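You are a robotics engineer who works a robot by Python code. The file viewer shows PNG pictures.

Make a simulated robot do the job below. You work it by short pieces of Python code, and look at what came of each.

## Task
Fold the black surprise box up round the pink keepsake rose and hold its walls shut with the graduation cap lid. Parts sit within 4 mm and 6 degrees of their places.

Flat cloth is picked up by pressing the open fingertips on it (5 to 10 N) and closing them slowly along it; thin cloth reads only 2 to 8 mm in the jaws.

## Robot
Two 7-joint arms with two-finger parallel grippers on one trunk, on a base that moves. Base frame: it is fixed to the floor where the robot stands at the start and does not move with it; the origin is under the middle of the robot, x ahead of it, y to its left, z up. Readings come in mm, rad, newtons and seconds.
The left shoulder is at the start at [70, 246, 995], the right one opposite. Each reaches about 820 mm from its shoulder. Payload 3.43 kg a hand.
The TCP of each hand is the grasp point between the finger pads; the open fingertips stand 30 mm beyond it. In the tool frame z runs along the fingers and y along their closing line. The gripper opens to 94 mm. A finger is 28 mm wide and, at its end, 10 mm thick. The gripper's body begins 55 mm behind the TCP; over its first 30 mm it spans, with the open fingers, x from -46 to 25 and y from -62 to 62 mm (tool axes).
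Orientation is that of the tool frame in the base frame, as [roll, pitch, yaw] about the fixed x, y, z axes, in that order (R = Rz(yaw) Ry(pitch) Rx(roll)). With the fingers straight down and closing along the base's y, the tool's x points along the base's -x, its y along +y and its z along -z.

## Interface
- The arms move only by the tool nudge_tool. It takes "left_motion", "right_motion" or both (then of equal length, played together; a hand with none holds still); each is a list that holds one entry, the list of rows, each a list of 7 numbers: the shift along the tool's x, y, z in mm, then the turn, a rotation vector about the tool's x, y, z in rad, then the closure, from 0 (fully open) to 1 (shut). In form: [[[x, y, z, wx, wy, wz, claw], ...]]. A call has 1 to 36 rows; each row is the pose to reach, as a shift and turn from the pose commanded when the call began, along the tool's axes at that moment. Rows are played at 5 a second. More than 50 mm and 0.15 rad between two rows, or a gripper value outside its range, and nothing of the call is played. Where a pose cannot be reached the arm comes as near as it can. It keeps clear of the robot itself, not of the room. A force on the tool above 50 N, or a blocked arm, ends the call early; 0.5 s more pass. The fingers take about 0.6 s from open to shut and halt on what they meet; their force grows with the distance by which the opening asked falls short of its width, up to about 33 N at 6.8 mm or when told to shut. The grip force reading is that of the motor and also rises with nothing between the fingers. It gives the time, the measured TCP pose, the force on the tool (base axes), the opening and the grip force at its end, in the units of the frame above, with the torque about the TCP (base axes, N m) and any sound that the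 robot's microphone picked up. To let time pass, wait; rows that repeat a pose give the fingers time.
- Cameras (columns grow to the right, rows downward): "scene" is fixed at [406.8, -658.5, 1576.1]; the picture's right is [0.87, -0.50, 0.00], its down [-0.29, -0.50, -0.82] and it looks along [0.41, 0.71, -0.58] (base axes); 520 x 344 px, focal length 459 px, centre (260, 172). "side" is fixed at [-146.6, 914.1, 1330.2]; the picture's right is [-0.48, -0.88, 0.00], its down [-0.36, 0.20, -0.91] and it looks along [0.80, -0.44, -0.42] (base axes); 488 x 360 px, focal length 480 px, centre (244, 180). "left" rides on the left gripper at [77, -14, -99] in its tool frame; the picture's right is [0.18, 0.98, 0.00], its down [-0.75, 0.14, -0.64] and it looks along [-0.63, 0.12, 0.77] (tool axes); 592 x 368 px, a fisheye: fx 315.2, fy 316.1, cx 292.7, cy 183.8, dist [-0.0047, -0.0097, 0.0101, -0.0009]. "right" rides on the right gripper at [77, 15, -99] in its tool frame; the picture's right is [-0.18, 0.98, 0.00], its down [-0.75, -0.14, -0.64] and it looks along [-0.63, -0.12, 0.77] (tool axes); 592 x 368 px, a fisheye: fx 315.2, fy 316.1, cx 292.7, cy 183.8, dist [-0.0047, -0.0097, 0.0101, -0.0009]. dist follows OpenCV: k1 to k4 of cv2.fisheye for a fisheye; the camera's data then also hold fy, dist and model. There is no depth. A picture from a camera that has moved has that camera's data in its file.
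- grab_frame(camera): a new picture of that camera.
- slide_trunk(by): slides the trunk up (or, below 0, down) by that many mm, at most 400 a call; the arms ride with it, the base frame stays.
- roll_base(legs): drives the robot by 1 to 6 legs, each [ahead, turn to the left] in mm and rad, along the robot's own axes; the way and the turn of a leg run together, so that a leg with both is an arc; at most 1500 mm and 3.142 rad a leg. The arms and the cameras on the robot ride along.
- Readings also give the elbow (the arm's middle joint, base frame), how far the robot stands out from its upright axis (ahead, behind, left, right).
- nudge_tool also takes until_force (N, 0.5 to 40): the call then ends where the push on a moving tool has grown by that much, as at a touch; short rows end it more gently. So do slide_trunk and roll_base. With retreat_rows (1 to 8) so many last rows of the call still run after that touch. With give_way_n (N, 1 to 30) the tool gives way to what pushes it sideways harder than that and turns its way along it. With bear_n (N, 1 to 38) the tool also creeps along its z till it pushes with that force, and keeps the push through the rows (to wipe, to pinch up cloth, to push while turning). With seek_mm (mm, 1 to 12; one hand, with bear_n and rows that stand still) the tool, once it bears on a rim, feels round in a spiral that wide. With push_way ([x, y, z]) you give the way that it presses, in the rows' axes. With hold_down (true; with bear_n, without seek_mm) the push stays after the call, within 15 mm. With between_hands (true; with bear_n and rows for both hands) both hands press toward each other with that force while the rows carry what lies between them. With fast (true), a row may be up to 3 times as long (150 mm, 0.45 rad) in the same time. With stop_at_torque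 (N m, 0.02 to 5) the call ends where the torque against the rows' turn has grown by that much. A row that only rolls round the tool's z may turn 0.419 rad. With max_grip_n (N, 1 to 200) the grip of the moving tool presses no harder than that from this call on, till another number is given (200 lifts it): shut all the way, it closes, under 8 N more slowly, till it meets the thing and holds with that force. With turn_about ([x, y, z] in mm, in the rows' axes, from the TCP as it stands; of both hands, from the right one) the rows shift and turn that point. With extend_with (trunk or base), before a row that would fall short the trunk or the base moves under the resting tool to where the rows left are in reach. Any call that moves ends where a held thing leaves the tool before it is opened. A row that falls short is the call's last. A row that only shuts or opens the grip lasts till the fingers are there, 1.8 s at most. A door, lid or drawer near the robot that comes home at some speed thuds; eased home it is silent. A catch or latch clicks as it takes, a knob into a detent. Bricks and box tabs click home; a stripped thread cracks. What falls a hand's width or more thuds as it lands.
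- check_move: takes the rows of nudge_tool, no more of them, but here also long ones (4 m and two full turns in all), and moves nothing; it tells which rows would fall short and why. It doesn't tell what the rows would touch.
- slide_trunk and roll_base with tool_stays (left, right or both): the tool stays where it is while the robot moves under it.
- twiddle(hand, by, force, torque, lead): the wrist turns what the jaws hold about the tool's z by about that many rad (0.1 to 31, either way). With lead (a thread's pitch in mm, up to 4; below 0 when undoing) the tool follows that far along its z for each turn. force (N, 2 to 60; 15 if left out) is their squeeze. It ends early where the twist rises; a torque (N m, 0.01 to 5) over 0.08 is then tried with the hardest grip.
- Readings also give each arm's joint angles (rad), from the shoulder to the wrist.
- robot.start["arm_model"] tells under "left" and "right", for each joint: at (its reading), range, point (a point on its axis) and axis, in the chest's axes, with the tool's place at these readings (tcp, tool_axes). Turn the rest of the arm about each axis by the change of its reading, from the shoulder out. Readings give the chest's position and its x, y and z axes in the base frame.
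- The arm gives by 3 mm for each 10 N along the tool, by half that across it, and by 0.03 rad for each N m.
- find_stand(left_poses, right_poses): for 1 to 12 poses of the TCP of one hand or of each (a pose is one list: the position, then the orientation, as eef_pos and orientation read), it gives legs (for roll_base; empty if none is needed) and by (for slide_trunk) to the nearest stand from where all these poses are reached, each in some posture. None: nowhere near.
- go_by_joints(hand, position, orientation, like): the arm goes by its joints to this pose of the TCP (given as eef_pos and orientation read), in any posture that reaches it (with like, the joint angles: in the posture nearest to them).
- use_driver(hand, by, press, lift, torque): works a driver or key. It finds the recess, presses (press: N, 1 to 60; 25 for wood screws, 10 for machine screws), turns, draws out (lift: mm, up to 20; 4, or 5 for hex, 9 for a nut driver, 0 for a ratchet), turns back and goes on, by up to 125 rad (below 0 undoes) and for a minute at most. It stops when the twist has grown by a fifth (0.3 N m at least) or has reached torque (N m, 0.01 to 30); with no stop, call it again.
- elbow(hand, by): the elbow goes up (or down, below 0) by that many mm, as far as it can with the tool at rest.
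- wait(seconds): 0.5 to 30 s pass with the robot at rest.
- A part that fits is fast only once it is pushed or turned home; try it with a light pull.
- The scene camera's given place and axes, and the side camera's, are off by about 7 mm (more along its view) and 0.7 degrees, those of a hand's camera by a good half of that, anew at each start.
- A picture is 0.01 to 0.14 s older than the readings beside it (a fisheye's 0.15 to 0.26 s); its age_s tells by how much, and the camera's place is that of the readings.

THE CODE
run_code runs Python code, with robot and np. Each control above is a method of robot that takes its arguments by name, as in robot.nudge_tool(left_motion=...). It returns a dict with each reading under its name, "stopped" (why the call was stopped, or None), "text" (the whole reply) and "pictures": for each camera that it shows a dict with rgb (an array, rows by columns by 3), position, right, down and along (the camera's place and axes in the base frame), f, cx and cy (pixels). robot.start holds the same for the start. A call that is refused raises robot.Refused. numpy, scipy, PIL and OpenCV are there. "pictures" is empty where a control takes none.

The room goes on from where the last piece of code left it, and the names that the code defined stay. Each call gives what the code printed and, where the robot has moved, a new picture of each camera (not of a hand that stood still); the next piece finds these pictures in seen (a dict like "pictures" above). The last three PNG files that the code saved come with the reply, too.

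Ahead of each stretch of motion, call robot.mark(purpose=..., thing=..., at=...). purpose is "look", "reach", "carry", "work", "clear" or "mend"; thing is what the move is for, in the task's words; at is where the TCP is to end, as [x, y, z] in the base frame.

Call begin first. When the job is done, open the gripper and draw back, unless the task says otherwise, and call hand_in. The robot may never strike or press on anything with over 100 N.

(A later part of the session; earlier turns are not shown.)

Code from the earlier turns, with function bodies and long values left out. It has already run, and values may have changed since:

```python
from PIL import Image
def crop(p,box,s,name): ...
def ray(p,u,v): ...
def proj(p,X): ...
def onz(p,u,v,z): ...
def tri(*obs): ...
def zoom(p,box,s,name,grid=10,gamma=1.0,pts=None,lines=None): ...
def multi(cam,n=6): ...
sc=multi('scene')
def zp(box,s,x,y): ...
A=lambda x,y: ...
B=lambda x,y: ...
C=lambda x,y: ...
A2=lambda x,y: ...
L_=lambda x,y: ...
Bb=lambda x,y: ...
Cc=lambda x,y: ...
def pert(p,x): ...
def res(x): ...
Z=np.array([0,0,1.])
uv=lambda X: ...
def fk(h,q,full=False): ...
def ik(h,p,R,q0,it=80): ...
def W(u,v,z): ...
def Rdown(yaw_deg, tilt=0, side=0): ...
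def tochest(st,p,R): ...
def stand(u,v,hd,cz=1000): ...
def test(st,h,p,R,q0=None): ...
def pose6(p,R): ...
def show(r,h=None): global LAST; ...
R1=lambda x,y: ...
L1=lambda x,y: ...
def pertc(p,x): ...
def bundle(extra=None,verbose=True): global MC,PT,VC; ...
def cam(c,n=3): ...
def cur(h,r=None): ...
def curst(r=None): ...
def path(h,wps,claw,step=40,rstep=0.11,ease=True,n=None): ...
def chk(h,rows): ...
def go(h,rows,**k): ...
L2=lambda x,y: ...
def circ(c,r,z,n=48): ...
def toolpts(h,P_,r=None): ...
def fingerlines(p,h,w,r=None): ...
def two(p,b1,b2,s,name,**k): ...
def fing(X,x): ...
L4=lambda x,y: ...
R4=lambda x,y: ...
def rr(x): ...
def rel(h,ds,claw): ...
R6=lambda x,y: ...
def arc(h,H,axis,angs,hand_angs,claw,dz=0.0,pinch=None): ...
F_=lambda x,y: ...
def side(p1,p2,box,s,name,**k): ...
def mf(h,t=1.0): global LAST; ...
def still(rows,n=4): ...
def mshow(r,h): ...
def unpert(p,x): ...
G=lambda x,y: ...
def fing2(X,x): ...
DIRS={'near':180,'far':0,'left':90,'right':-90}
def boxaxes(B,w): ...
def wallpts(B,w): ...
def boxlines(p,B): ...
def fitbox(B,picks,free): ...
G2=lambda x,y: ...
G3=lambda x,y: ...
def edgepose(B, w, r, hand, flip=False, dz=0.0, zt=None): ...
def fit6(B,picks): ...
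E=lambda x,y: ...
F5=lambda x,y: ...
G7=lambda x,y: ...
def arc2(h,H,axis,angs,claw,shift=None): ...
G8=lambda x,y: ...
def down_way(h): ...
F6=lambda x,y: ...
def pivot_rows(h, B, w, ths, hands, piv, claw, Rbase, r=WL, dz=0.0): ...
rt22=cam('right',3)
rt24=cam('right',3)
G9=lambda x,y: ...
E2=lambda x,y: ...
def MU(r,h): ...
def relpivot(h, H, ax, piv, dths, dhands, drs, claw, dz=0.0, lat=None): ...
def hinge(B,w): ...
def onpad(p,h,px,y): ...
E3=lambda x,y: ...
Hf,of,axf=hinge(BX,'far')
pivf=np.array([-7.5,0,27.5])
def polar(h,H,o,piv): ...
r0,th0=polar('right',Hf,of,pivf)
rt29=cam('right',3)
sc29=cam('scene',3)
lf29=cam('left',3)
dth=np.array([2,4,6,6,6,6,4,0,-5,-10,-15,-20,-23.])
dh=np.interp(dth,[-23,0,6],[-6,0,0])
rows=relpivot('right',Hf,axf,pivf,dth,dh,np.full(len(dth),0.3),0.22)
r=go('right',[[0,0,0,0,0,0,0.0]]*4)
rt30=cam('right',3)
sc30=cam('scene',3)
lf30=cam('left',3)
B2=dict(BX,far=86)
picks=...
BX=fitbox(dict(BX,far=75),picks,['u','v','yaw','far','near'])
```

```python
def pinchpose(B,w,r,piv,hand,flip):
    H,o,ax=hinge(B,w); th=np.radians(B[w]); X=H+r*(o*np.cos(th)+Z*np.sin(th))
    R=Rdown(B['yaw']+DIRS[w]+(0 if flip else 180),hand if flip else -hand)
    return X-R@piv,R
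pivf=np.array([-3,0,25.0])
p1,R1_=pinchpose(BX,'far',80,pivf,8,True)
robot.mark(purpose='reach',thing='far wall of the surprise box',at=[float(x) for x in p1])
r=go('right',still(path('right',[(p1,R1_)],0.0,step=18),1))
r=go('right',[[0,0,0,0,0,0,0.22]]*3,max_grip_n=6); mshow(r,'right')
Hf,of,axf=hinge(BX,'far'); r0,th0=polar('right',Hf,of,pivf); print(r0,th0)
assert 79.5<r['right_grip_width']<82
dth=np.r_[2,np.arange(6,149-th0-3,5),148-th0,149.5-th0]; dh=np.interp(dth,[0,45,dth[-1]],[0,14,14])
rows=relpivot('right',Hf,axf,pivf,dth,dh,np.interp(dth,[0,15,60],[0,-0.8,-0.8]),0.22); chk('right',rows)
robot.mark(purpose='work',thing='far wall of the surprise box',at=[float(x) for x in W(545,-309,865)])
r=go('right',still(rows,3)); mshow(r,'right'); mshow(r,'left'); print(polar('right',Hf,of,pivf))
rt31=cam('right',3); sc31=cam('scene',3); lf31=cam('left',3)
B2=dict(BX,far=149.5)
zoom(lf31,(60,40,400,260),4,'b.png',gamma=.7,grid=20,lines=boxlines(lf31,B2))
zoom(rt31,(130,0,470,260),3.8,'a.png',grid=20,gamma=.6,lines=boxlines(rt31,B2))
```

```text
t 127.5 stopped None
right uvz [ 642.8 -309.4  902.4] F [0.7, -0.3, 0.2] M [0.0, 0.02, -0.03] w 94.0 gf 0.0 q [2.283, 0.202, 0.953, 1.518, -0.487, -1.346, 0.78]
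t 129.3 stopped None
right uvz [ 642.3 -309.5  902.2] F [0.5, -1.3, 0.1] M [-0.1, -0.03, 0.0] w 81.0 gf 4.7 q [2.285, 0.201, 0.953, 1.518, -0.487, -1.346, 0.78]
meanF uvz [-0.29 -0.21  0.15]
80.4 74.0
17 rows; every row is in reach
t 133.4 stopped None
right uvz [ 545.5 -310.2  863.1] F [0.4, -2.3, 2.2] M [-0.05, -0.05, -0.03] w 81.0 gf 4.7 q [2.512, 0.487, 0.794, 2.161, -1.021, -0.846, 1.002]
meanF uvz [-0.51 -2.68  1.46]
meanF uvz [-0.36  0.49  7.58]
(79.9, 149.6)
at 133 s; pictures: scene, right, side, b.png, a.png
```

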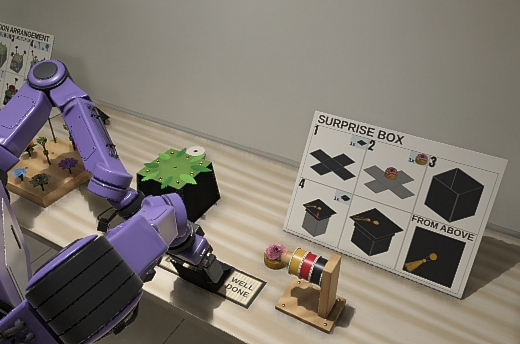

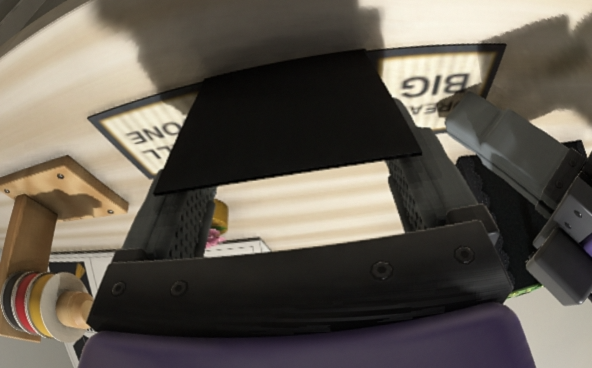

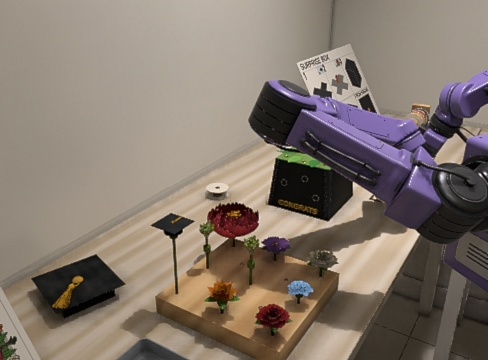

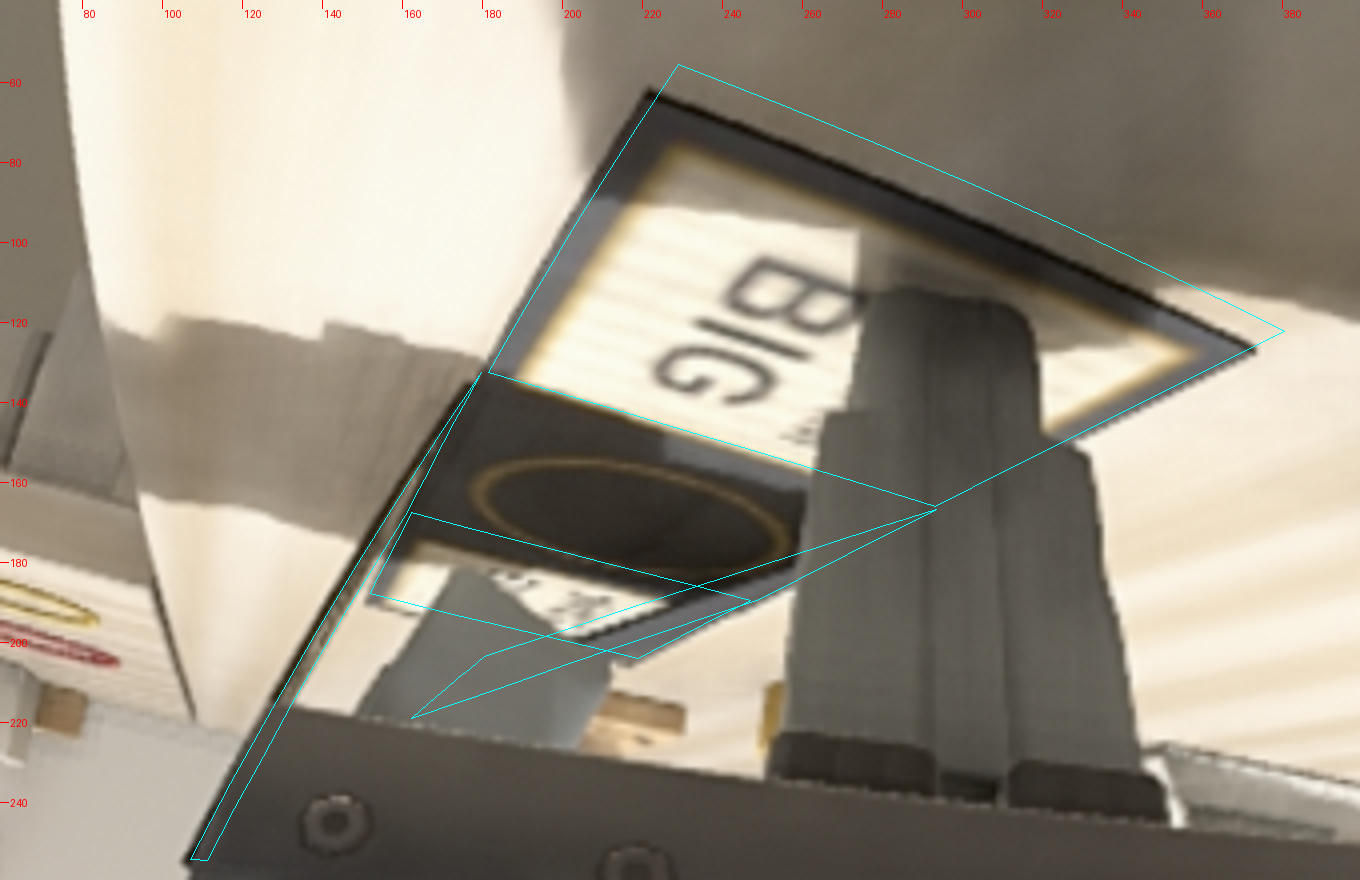

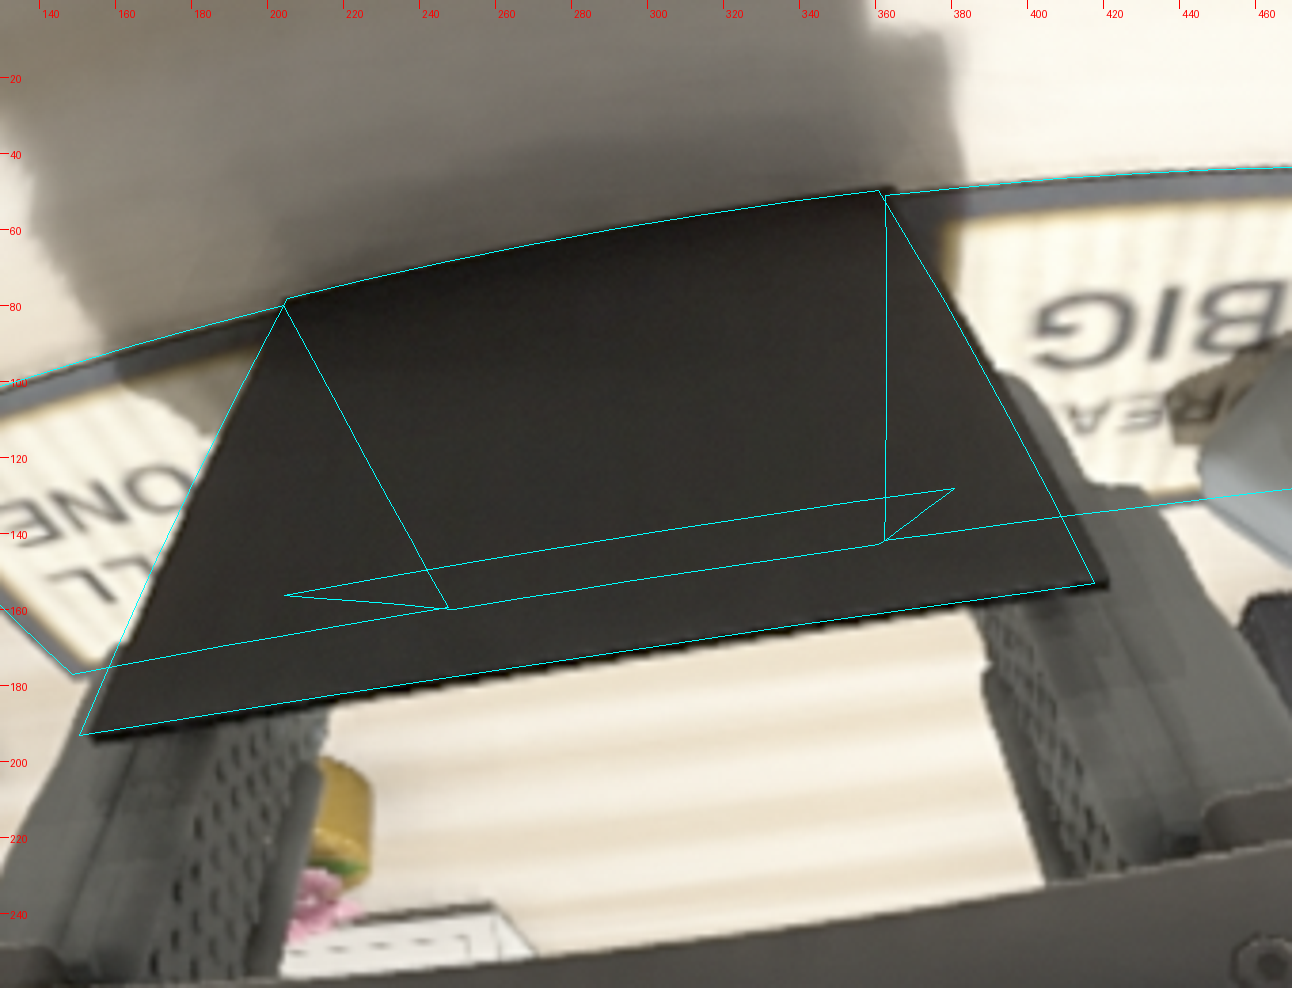

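```python
mf('right',10.0)
dth=np.array([-2,-6,-12,-18,-24,-30,-35,-37.]); dh=np.interp(dth,[-37,0],[-10,0])
rows=relpivot('right',Hf,axf,pivf,dth,dh,np.full(len(dth),0.3),0.22)
robot.mark(purpose='clear',thing='far wall of the surprise box',at=[float(x) for x in W(580,-309,900)])
r=go('right',rows); print(polar('right',Hf,of,pivf))
r=go('right',[[0,0,0,0,0,0,0.0]]*4)
rt32=cam('right',3); sc32=cam('scene',3); lf32=cam('left',3)
B2=dict(BX,far=87)
zoom(sc32,(140,215,270,320),9,'c.png',gamma=.6,lines=boxlines(sc32,B2))
zoom(rt32,(130,0,470,260),3.8,'a.png',grid=20,gamma=.6,lines=boxlines(rt32,B2))
```

```text
meanF uvz [-1.16 -2.77  1.58] M [-0.03, -0.07, -0.01] pos [ 545.3 -310.2  862.6] w 81.0
t 145.7 stopped None
right uvz [ 587.6 -308.5  898.7] F [-1.1, 1.6, -1.7] M [0.1, 0.1, -0.02] w 81.0 gf 4.3 q [2.417, 0.361, 0.906, 1.836, -0.616, -1.171, 0.836]
(80.4, 112.6)
t 147.0 stopped None
right uvz [ 587.7 -309.1  898.7] F [0.3, -0.3, -0.4] M [0.01, -0.04, -0.02] w 93.8 gf 0.0 q [2.421, 0.36, 0.904, 1.84, -0.625, -1.168, 0.84]
at 147 s; pictures: scene, right, side, c.png, a.png
```

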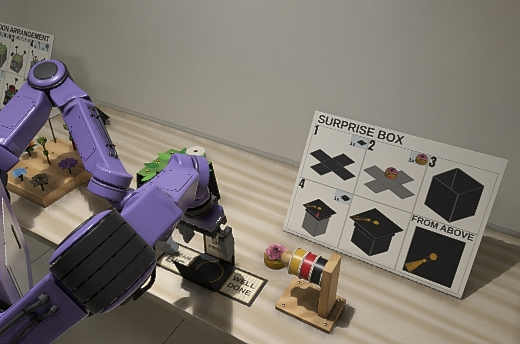

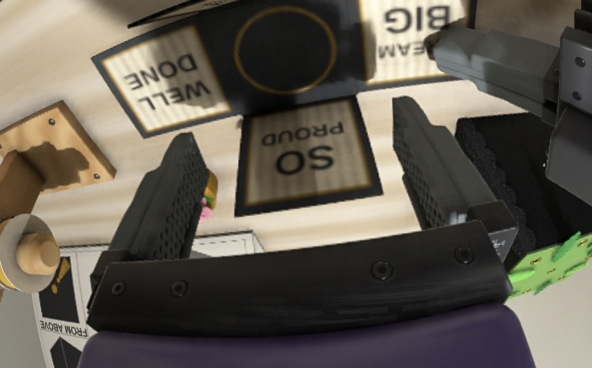

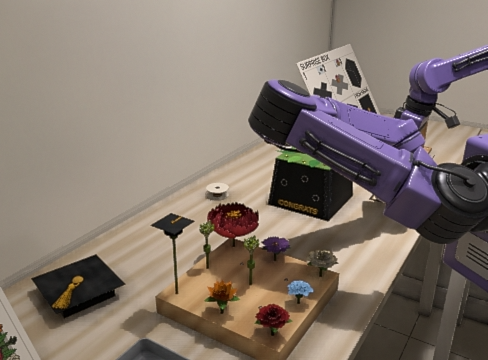

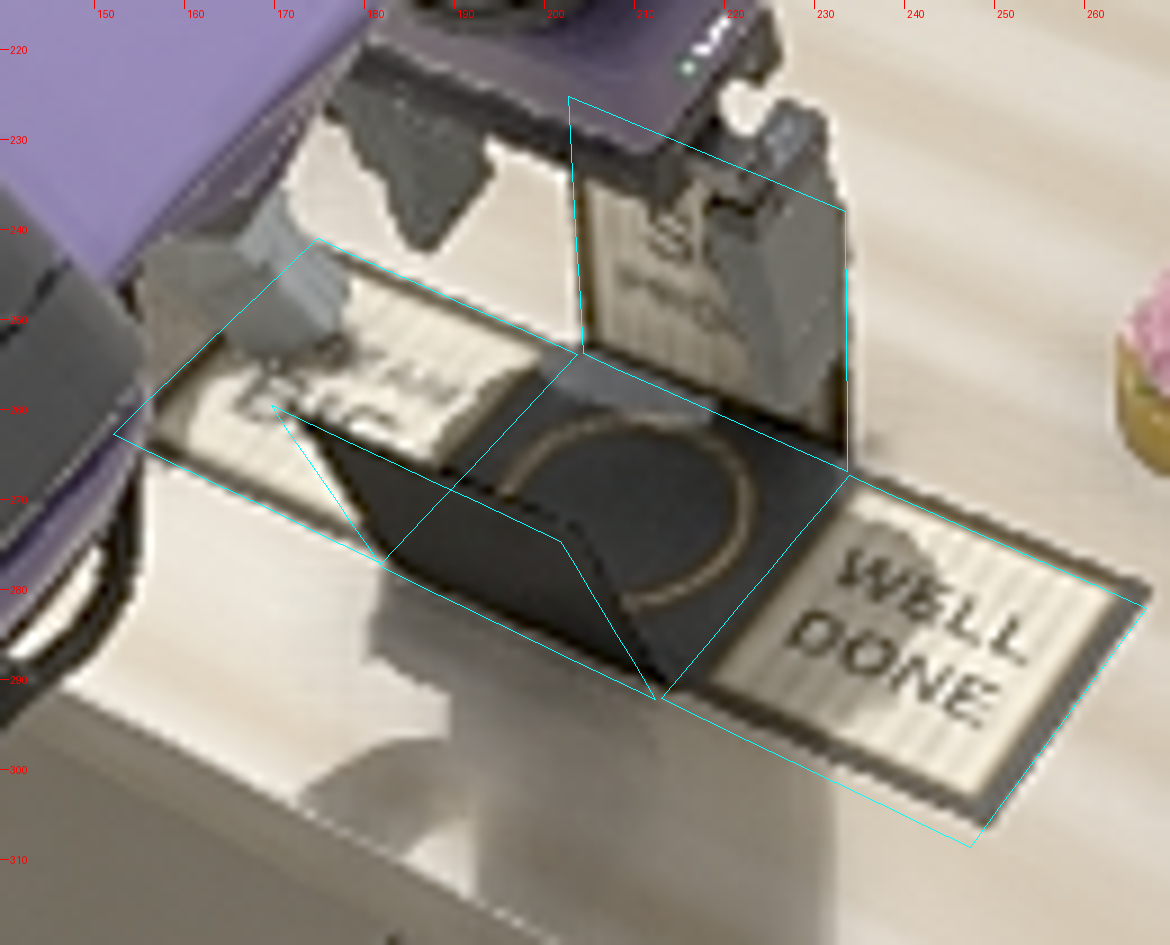

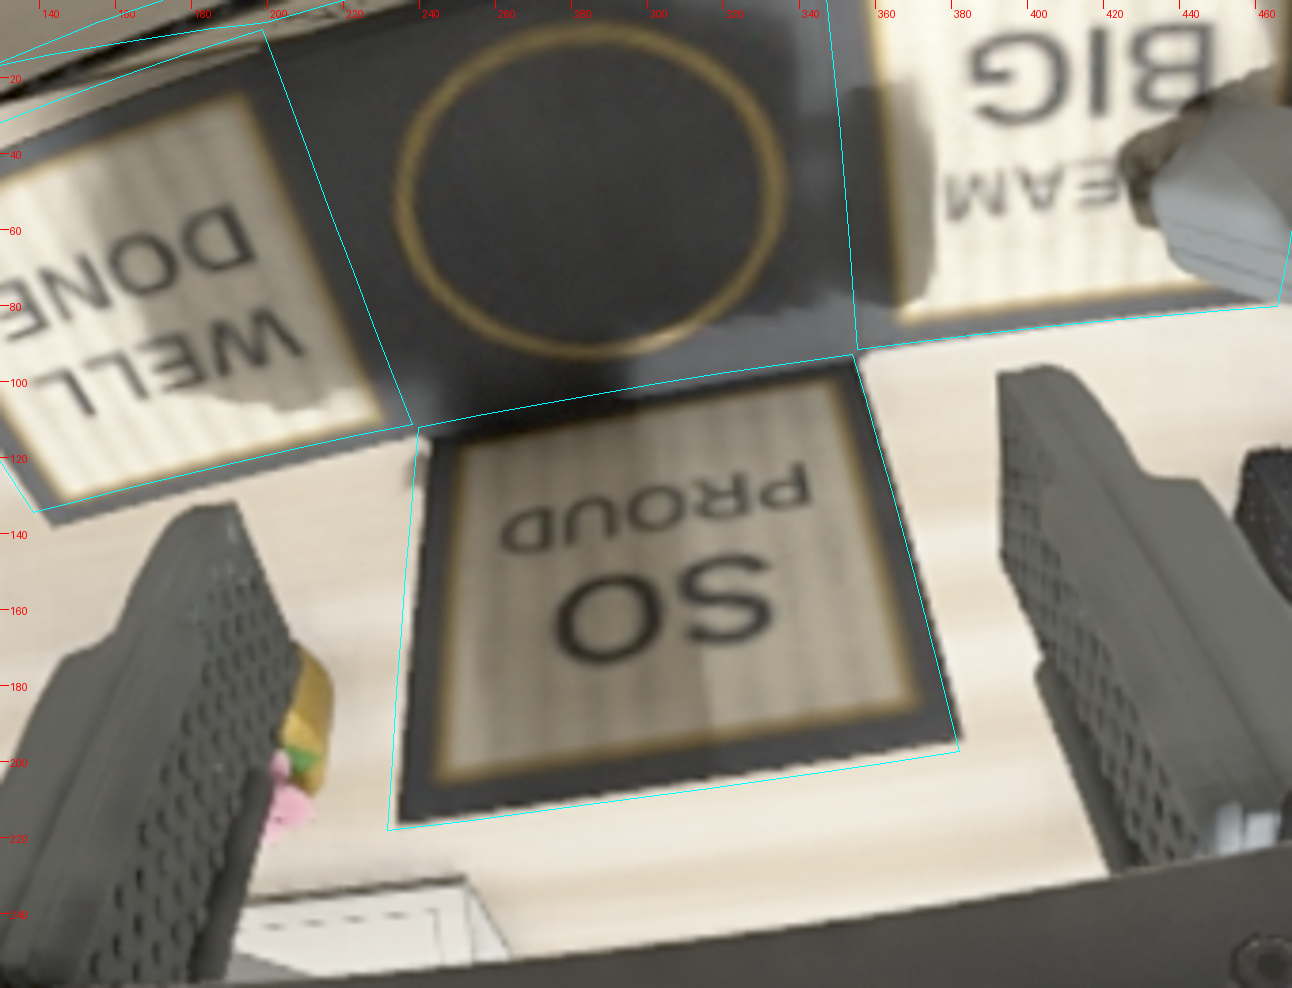

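```python
E4=lambda x,y:zp((140,215),9,x,y)
picks=[(rt32,'far',1,G9(396,825)),(rt32,'far',2,G9(965,738)),(rt32,'far',0,G9(430,436)),(rt32,'far',3,G9(858,356)),(rt32,'right',2,G9(51,527)),(rt32,'right',1,(91,57.5)),(rt32,'near',2,(126.5,26.5)),
(sc32,'right',1,E4(988,829)),(sc32,'right',2,E4(1155,590)),(sc32,'near',1,E4(290,402)),(sc32,'near',2,E4(576,526)),(sc32,'left',1,E4(318,238))]
BX=fitbox(dict(BX,far=88),picks,['u','v','yaw','far','near'])
zoom(lf32,(60,40,400,260),4,'b.png',gamma=.7,grid=20,lines=boxlines(lf32,BX))
zoom(sc32,(140,215,270,320),9,'c.png',gamma=.6,lines=boxlines(sc32,BX))
```

```text
{'u': 587.0, 'v': -308.86, 'yaw': 1.37, 'near': 71.25, 'far': 89.88, 'left': 0, 'right': 0} res [-0.5  0.3  1.3  0.   0.1  0.6  0.4  0.8 -0.2  0.3 -2.  -0.2 -0.1  0.3
 -0.4  0.4 -0.3  0.2 -1.2  0.2 -0.2  0.9 -0.7  0.1]
at 147 s; pictures: b.png, c.png
```

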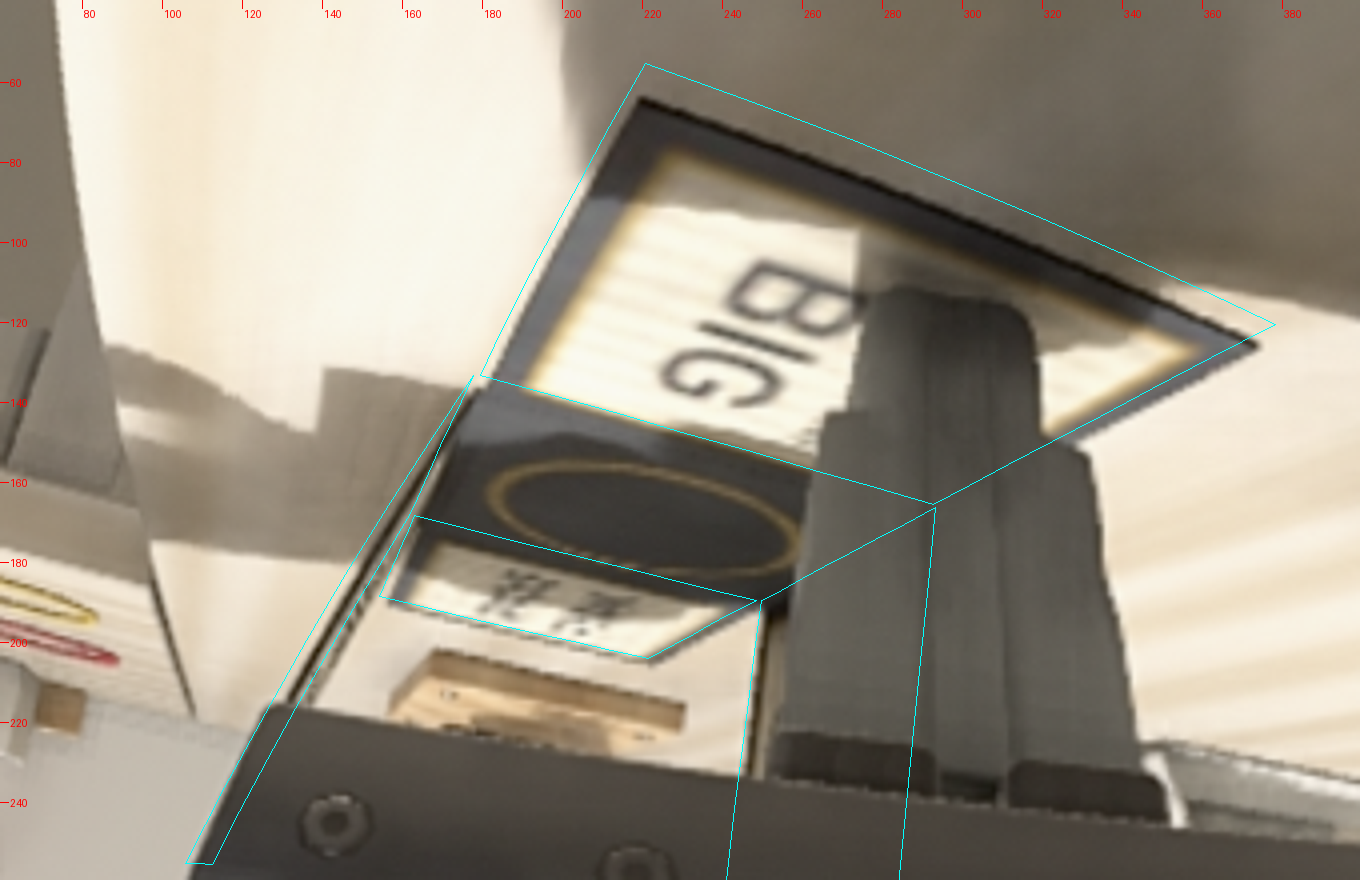

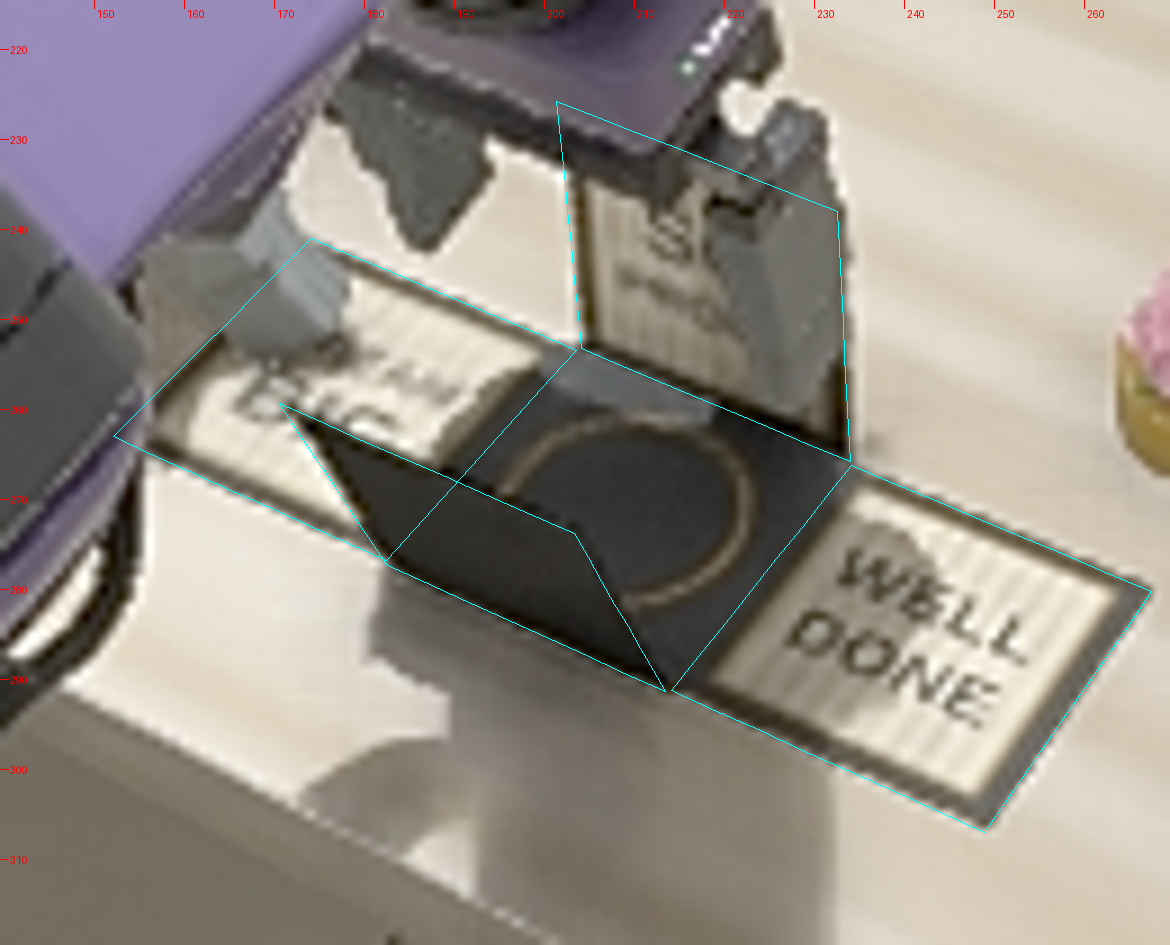

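```python
pivn=np.array([-4,0,25.0])
p1,R1_=pinchpose(BX,'near',80,pivn,-10,False)
robot.mark(purpose='reach',thing='near wall of the surprise box',at=[float(x) for x in p1])
r=go('right',still(path('right',[(p1,R1_)],0.0,step=18),1))
r=go('right',[[0,0,0,0,0,0,0.22]]*3,max_grip_n=6); mshow(r,'right')
Hn,on,axn=hinge(BX,'near'); r0,th0=polar('right',Hn,on,pivn); print(r0,th0)
assert 79.5<r['right_grip_width']<82
dth=np.r_[2,np.arange(6,146.5-th0-3,5),145.5-th0,146.7-th0]; dh=np.interp(dth,[0,35,dth[-1]],[0,7,7])
rows=relpivot('right',Hn,axn,pivn,dth,dh,np.interp(dth,[0,15,60],[0,-0.8,-0.8]),0.22); chk('right',rows)
robot.mark(purpose='work',thing='near wall of the surprise box',at=[float(x) for x in W(607,-309,868)])
r=go('right',still(rows,3)); mshow(r,'right'); mshow(r,'left'); print(polar('right',Hn,on,pivn))
rt33=cam('right',3); sc33=cam('scene',3); lf33=cam('left',3)
B2=dict(BX,near=146.7)
zoom(lf33,(60,40,400,260),4,'b.png',gamma=.7,grid=20,lines=boxlines(lf33,B2))
zoom(rt33,(130,0,470,260),3.8,'a.png',grid=20,gamma=.6,lines=boxlines(rt33,B2))
```

```text
t 148.9 stopped None
right uvz [ 511.9 -310.8  899.8] F [-0.1, -0.5, -0.3] M [0.01, 0.0, 0.02] w 93.8 gf 0.1 q [2.564, 0.534, 0.86, 2.11, -0.625, -1.183, 0.869]
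t 150.7 stopped None
right uvz [ 512.  -311.3  900.2] F [0.3, -0.1, 1.8] M [0.03, -0.05, 0.04] w 80.7 gf 7.9 q [2.553, 0.543, 0.871, 2.11, -0.637, -1.194, 0.883]
meanF uvz [ 0.06 -0.78  0.85]
79.7 71.7
17 rows; every row is in reach
t 154.8 stopped None
right uvz [ 604.9 -308.   869.8] F [3.6, -1.6, 3.4] M [-0.23, -0.11, -0.06] w 80.8 gf 5.9 q [2.295, 0.236, 0.904, 1.649, -0.497, -1.323, 0.791]
meanF uvz [ 2.56 -2.78  3.21]
meanF uvz [0.61 1.44 7.3 ]
(78.7, 145.6)
at 155 s; pictures: scene, right, side, b.png, a.png
```

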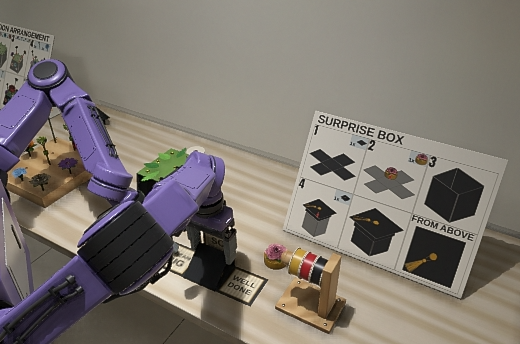

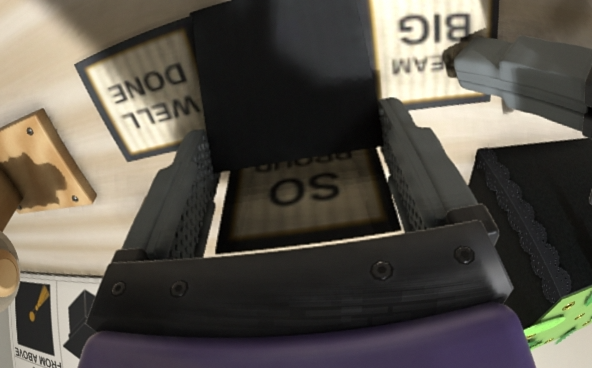

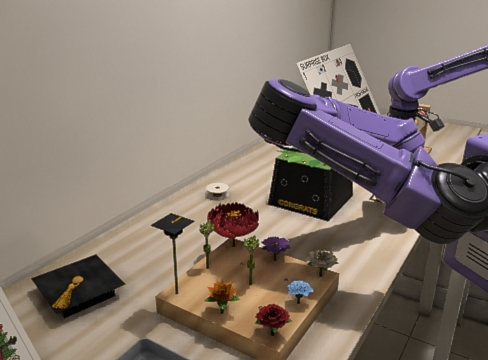

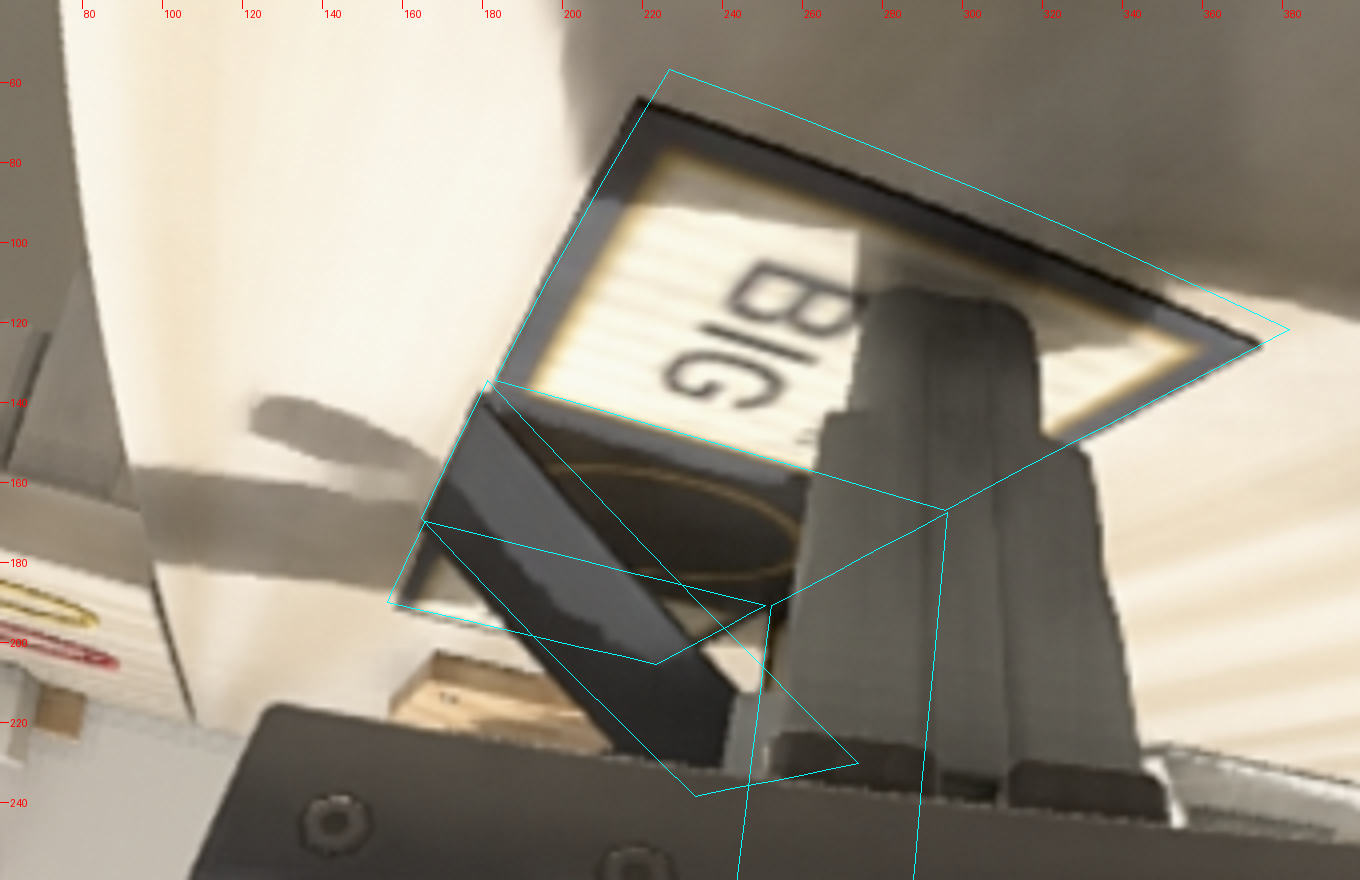

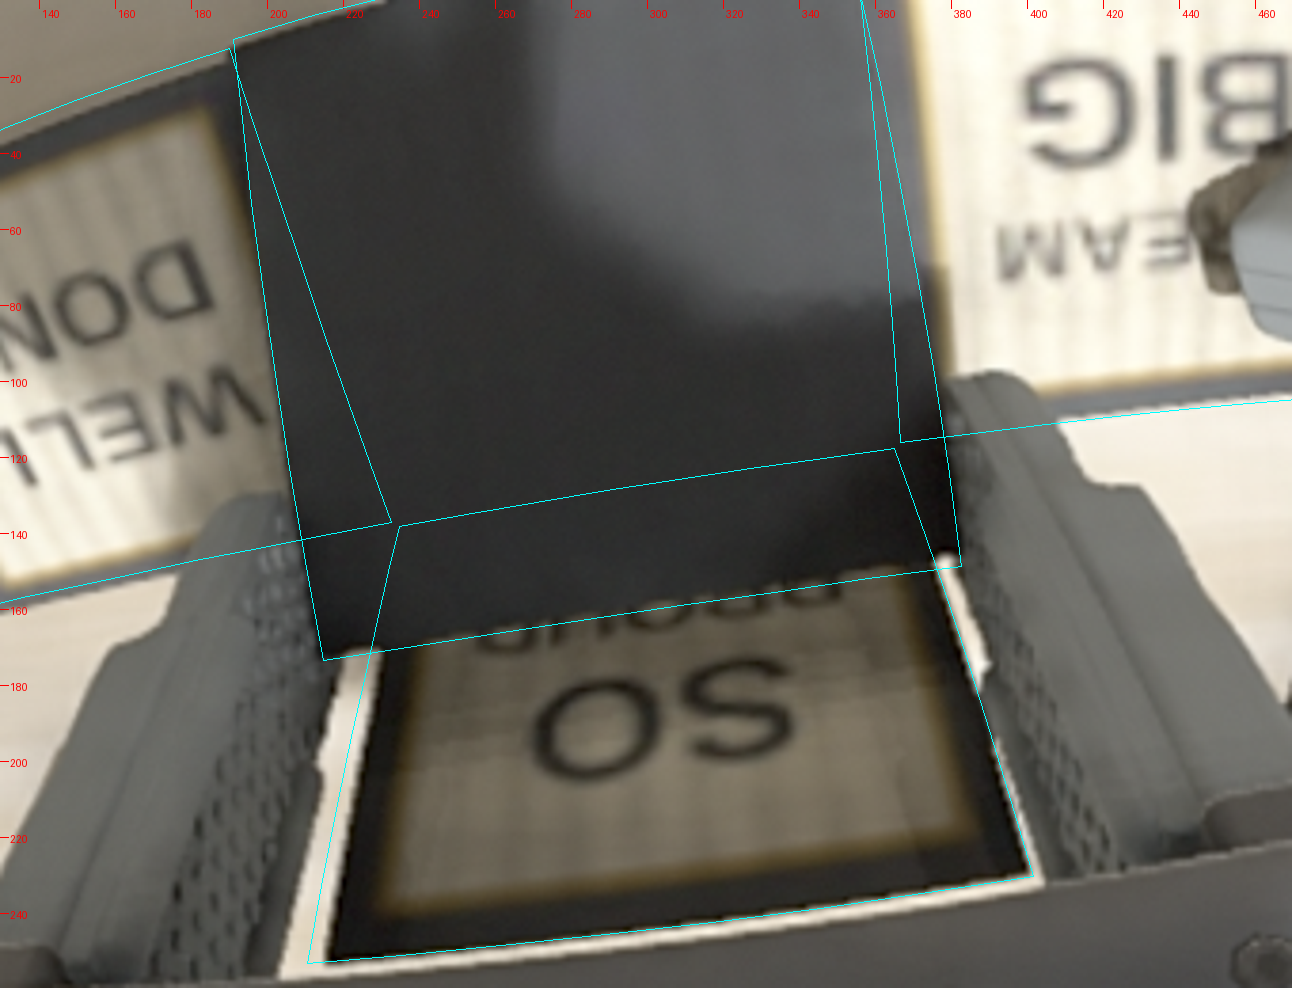

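```python
r=go('right',relpivot('right',Hn,axn,pivn,[1,1.8],[0,0],[0,0],0.22)); print(polar('right',Hn,on,pivn))
mf('right',10.0)
dth=np.array([-2,-6,-12,-18,-24,-30,-35,-37.]); dh=np.interp(dth,[-37,0],[-8,0])
rows=relpivot('right',Hn,axn,pivn,dth,dh,np.full(len(dth),0.0),0.22)
robot.mark(purpose='clear',thing='near wall of the surprise box',at=[float(x) for x in W(565,-309,900)])
r=go('right',rows); print(polar('right',Hn,on,pivn))
r=go('right',[[0,0,0,0,0,0,0.0]]*4)
rt34=cam('right',3); sc34=cam('scene',3); lf34=cam('left',3)
B2=dict(BX,near=88)
zoom(sc34,(140,215,270,320),9,'c.png',gamma=.6,lines=boxlines(sc34,B2))
zoom(rt34,(130,0,470,260),3.8,'a.png',grid=20,gamma=.6,lines=boxlines(rt34,B2))
```

```text
t 155.6 stopped None
right uvz [ 607.4 -310.   868.3] F [2.5, -0.5, 2.5] M [-0.24, -0.1, -0.02] w 80.8 gf 5.8 q [2.288, 0.23, 0.902, 1.642, -0.499, -1.321, 0.787]
(79.9, 147.5)
meanF uvz [ 1.57 -1.97  2.45] M [-0.24, -0.08, -0.05] pos [ 607.4 -309.9  867.9] w 80.8
t 167.9 stopped None
right uvz [ 563.2 -309.5  896.3] F [-2.0, 3.0, -1.3] M [0.16, 0.05, 0.07] w 80.8 gf 5.3 q [2.461, 0.412, 0.887, 1.925, -0.616, -1.162, 0.82]
(76.7, 110.3)
t 169.0 stopped None
right uvz [ 564.  -309.4  897.4] F [-0.2, 0.0, 0.0] M [-0.02, -0.02, 0.03] w 94.1 gf 0.0 q [2.45, 0.417, 0.899, 1.92, -0.621, -1.182, 0.831]
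at 169 s; pictures: scene, right, side, c.png, a.png
```

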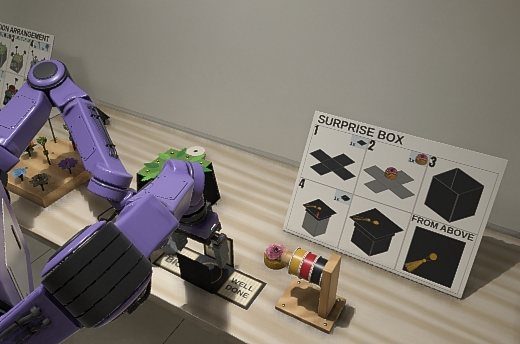

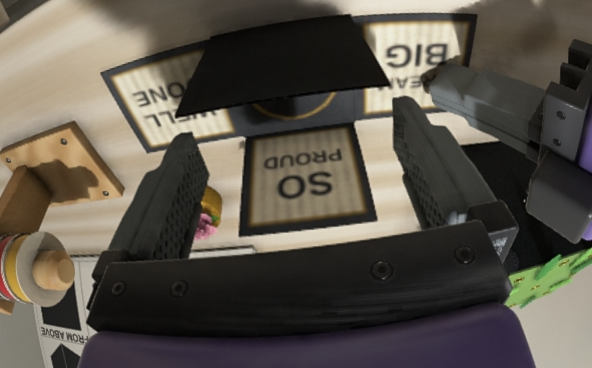

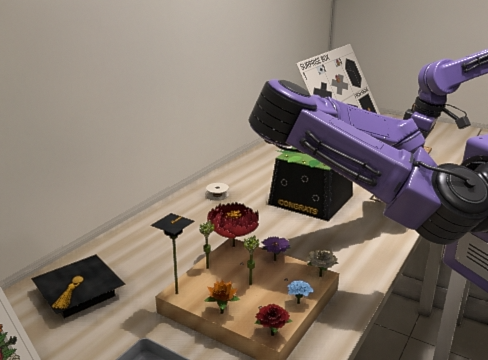

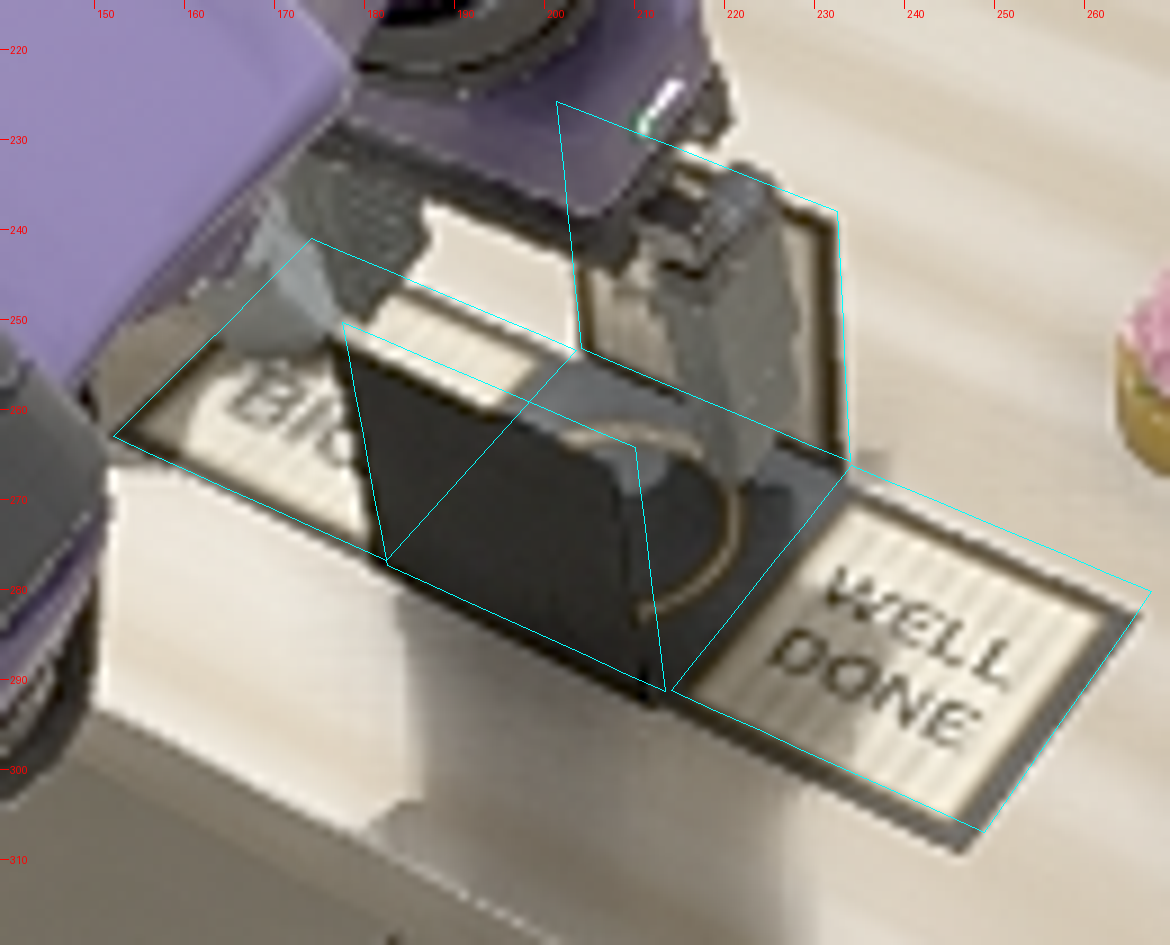

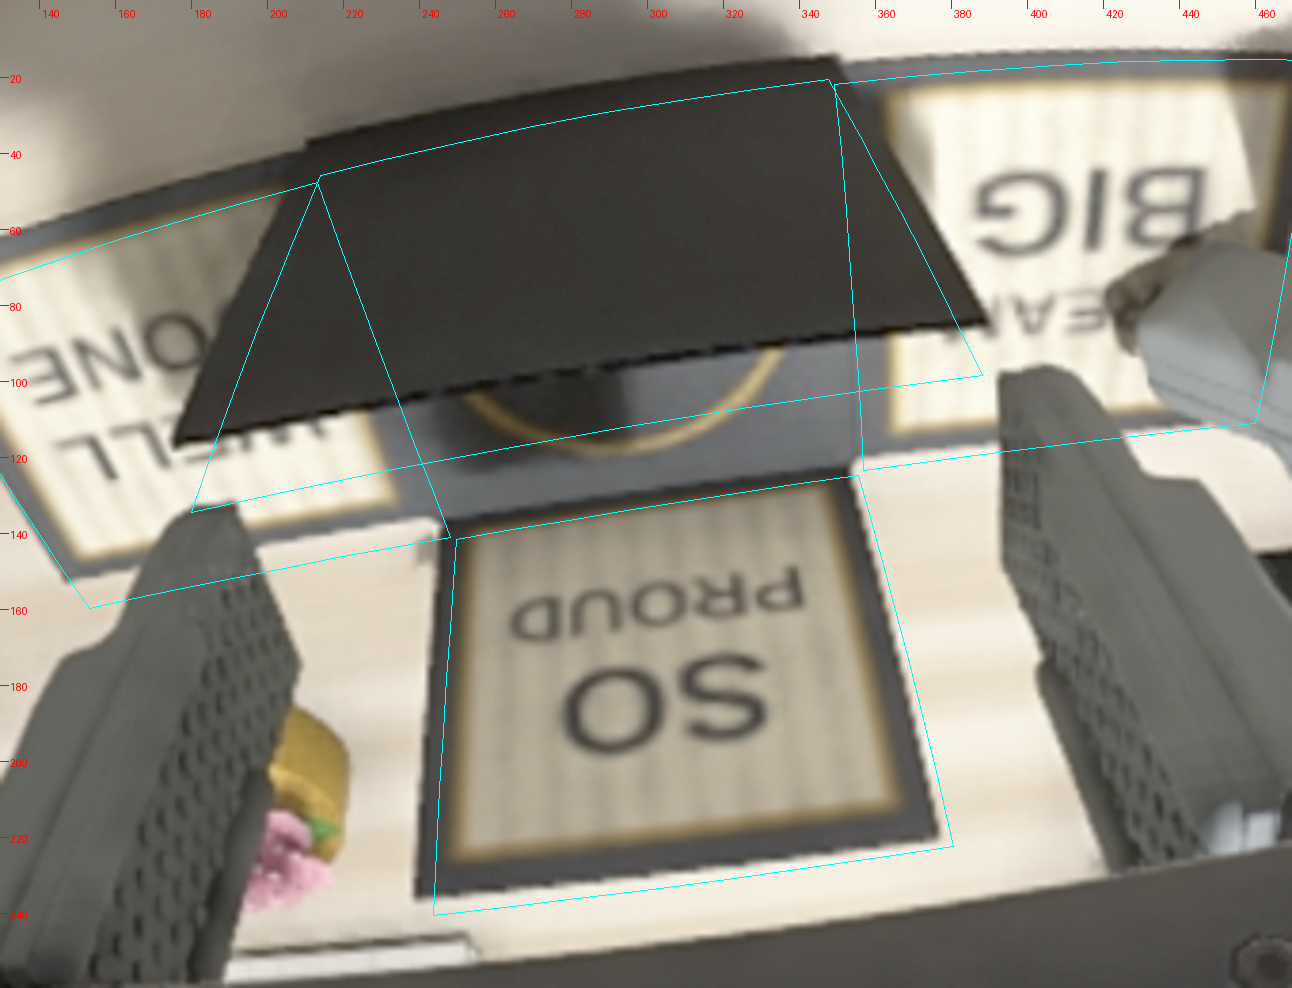

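```python
picks=[(rt34,'far',1,G9(414,900)),(rt34,'far',2,G9(941,836)),(rt34,'far',0,G9(441,519)),(rt34,'far',3,G9(851,464)),(rt34,'right',2,G9(66,584)),(rt34,'right',1,(101,70)),
(rt34,'near',2,G9(172,444)),(rt34,'near',1,G9(990,320)),(rt34,'near',3,G9(305,145)),(rt34,'near',0,G9(838,59)),
(sc34,'right',1,E4(962,857)),(sc34,'right',2,E4(1144,614)),(sc34,'near',1,E4(330,337)),(sc34,'far',1,E4(835,212)),(sc34,'left',2,E4(112,440))]
BX=fitbox(dict(BX,near=88),picks,['u','v','yaw','far','near'])
pr,Rr_=edgepose(BX,'right',76,0,flip=True,zt=0); print(uv(pr))
pT,RT_=cur('right')
rows=path('right',[(W(570,-325,945),Rdown(-12,8)),(W(580,-400,945),Rdown(-65,0)),(pr+Z*45,Rr_)],0.0,step=30); chk('right',rows)
```

```text
{'u': 582.39, 'v': -309.22, 'yaw': -0.44, 'near': 85.99, 'far': 89.49, 'left': 0, 'right': 0} res [-0.2  0.1  0.9  0.6  0.   0.2 -0.2 -0.1 -0.1 -0.3 -1.6  2.9 -1.2  0.4
  1.4  0.1  2.9 -0.6 -1.4  0.2 -0.1  0.1 -0.4  0.5 -0.9  0.1 -0.4  1.7
 -0.4 -0.3]
[ 581.5 -426.9  830. ]
21 rows; every row is in reach
at 169 s; pictures: scene, side
```

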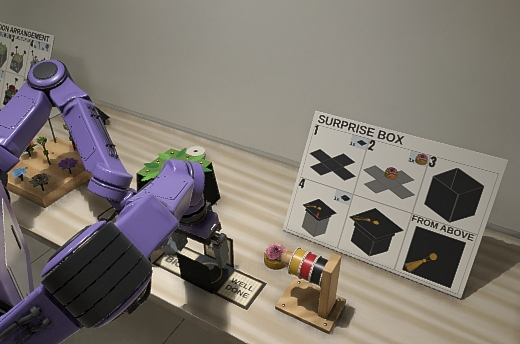

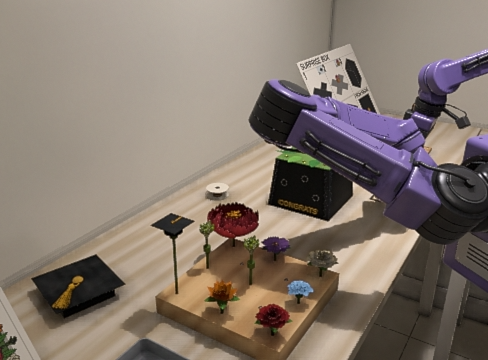

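```python
def sph(p,c,r):
    d=c-p['position']; d/=np.linalg.norm(d); a=np.cross(d,Z); a/=np.linalg.norm(a); b=np.cross(d,a); t=np.linspace(0,2*np.pi,30)
    return proj(p,c+r*(np.outer(np.cos(t),a)+np.outer(np.sin(t),b)))
X=tri((sc,*A(1135,335)),(rt34,55,270),(rt24,41,298),(rt22,34,327)); X=tri((sc34,*A(1135,335)),(rt34,55,270),(rt24,41,298),(rt22,34,327)); print(uv(X[0]),X[1]); KN=X[0]
zoom(rt34,(0,210,110,320),6,'t1.png',lines=[sph(rt34,KN,13)]); zoom(rt24,(0,240,110,350),6,'t2.png',lines=[sph(rt24,KN,13)])
a,b=Image.open('t1.png'),Image.open('t2.png'); im=Image.new('RGB',(1320,660)); im.paste(a,(0,0)); im.paste(b,(660,0)); im.save('a.png')
import os; os.remove('t1.png'); os.remove('t2.png')
zoom(sc34,(260,230,350,300),10,'b.png',lines=[sph(sc34,KN,13)])
zoom(rt29,(420,40,592,300),4,'c.png',gamma=.6)
```

```text
[ 614.6 -483.9  908. ] [2.0, 2.3, 2.3, 0.3]
at 169 s; pictures: a.png, b.png, c.png
```

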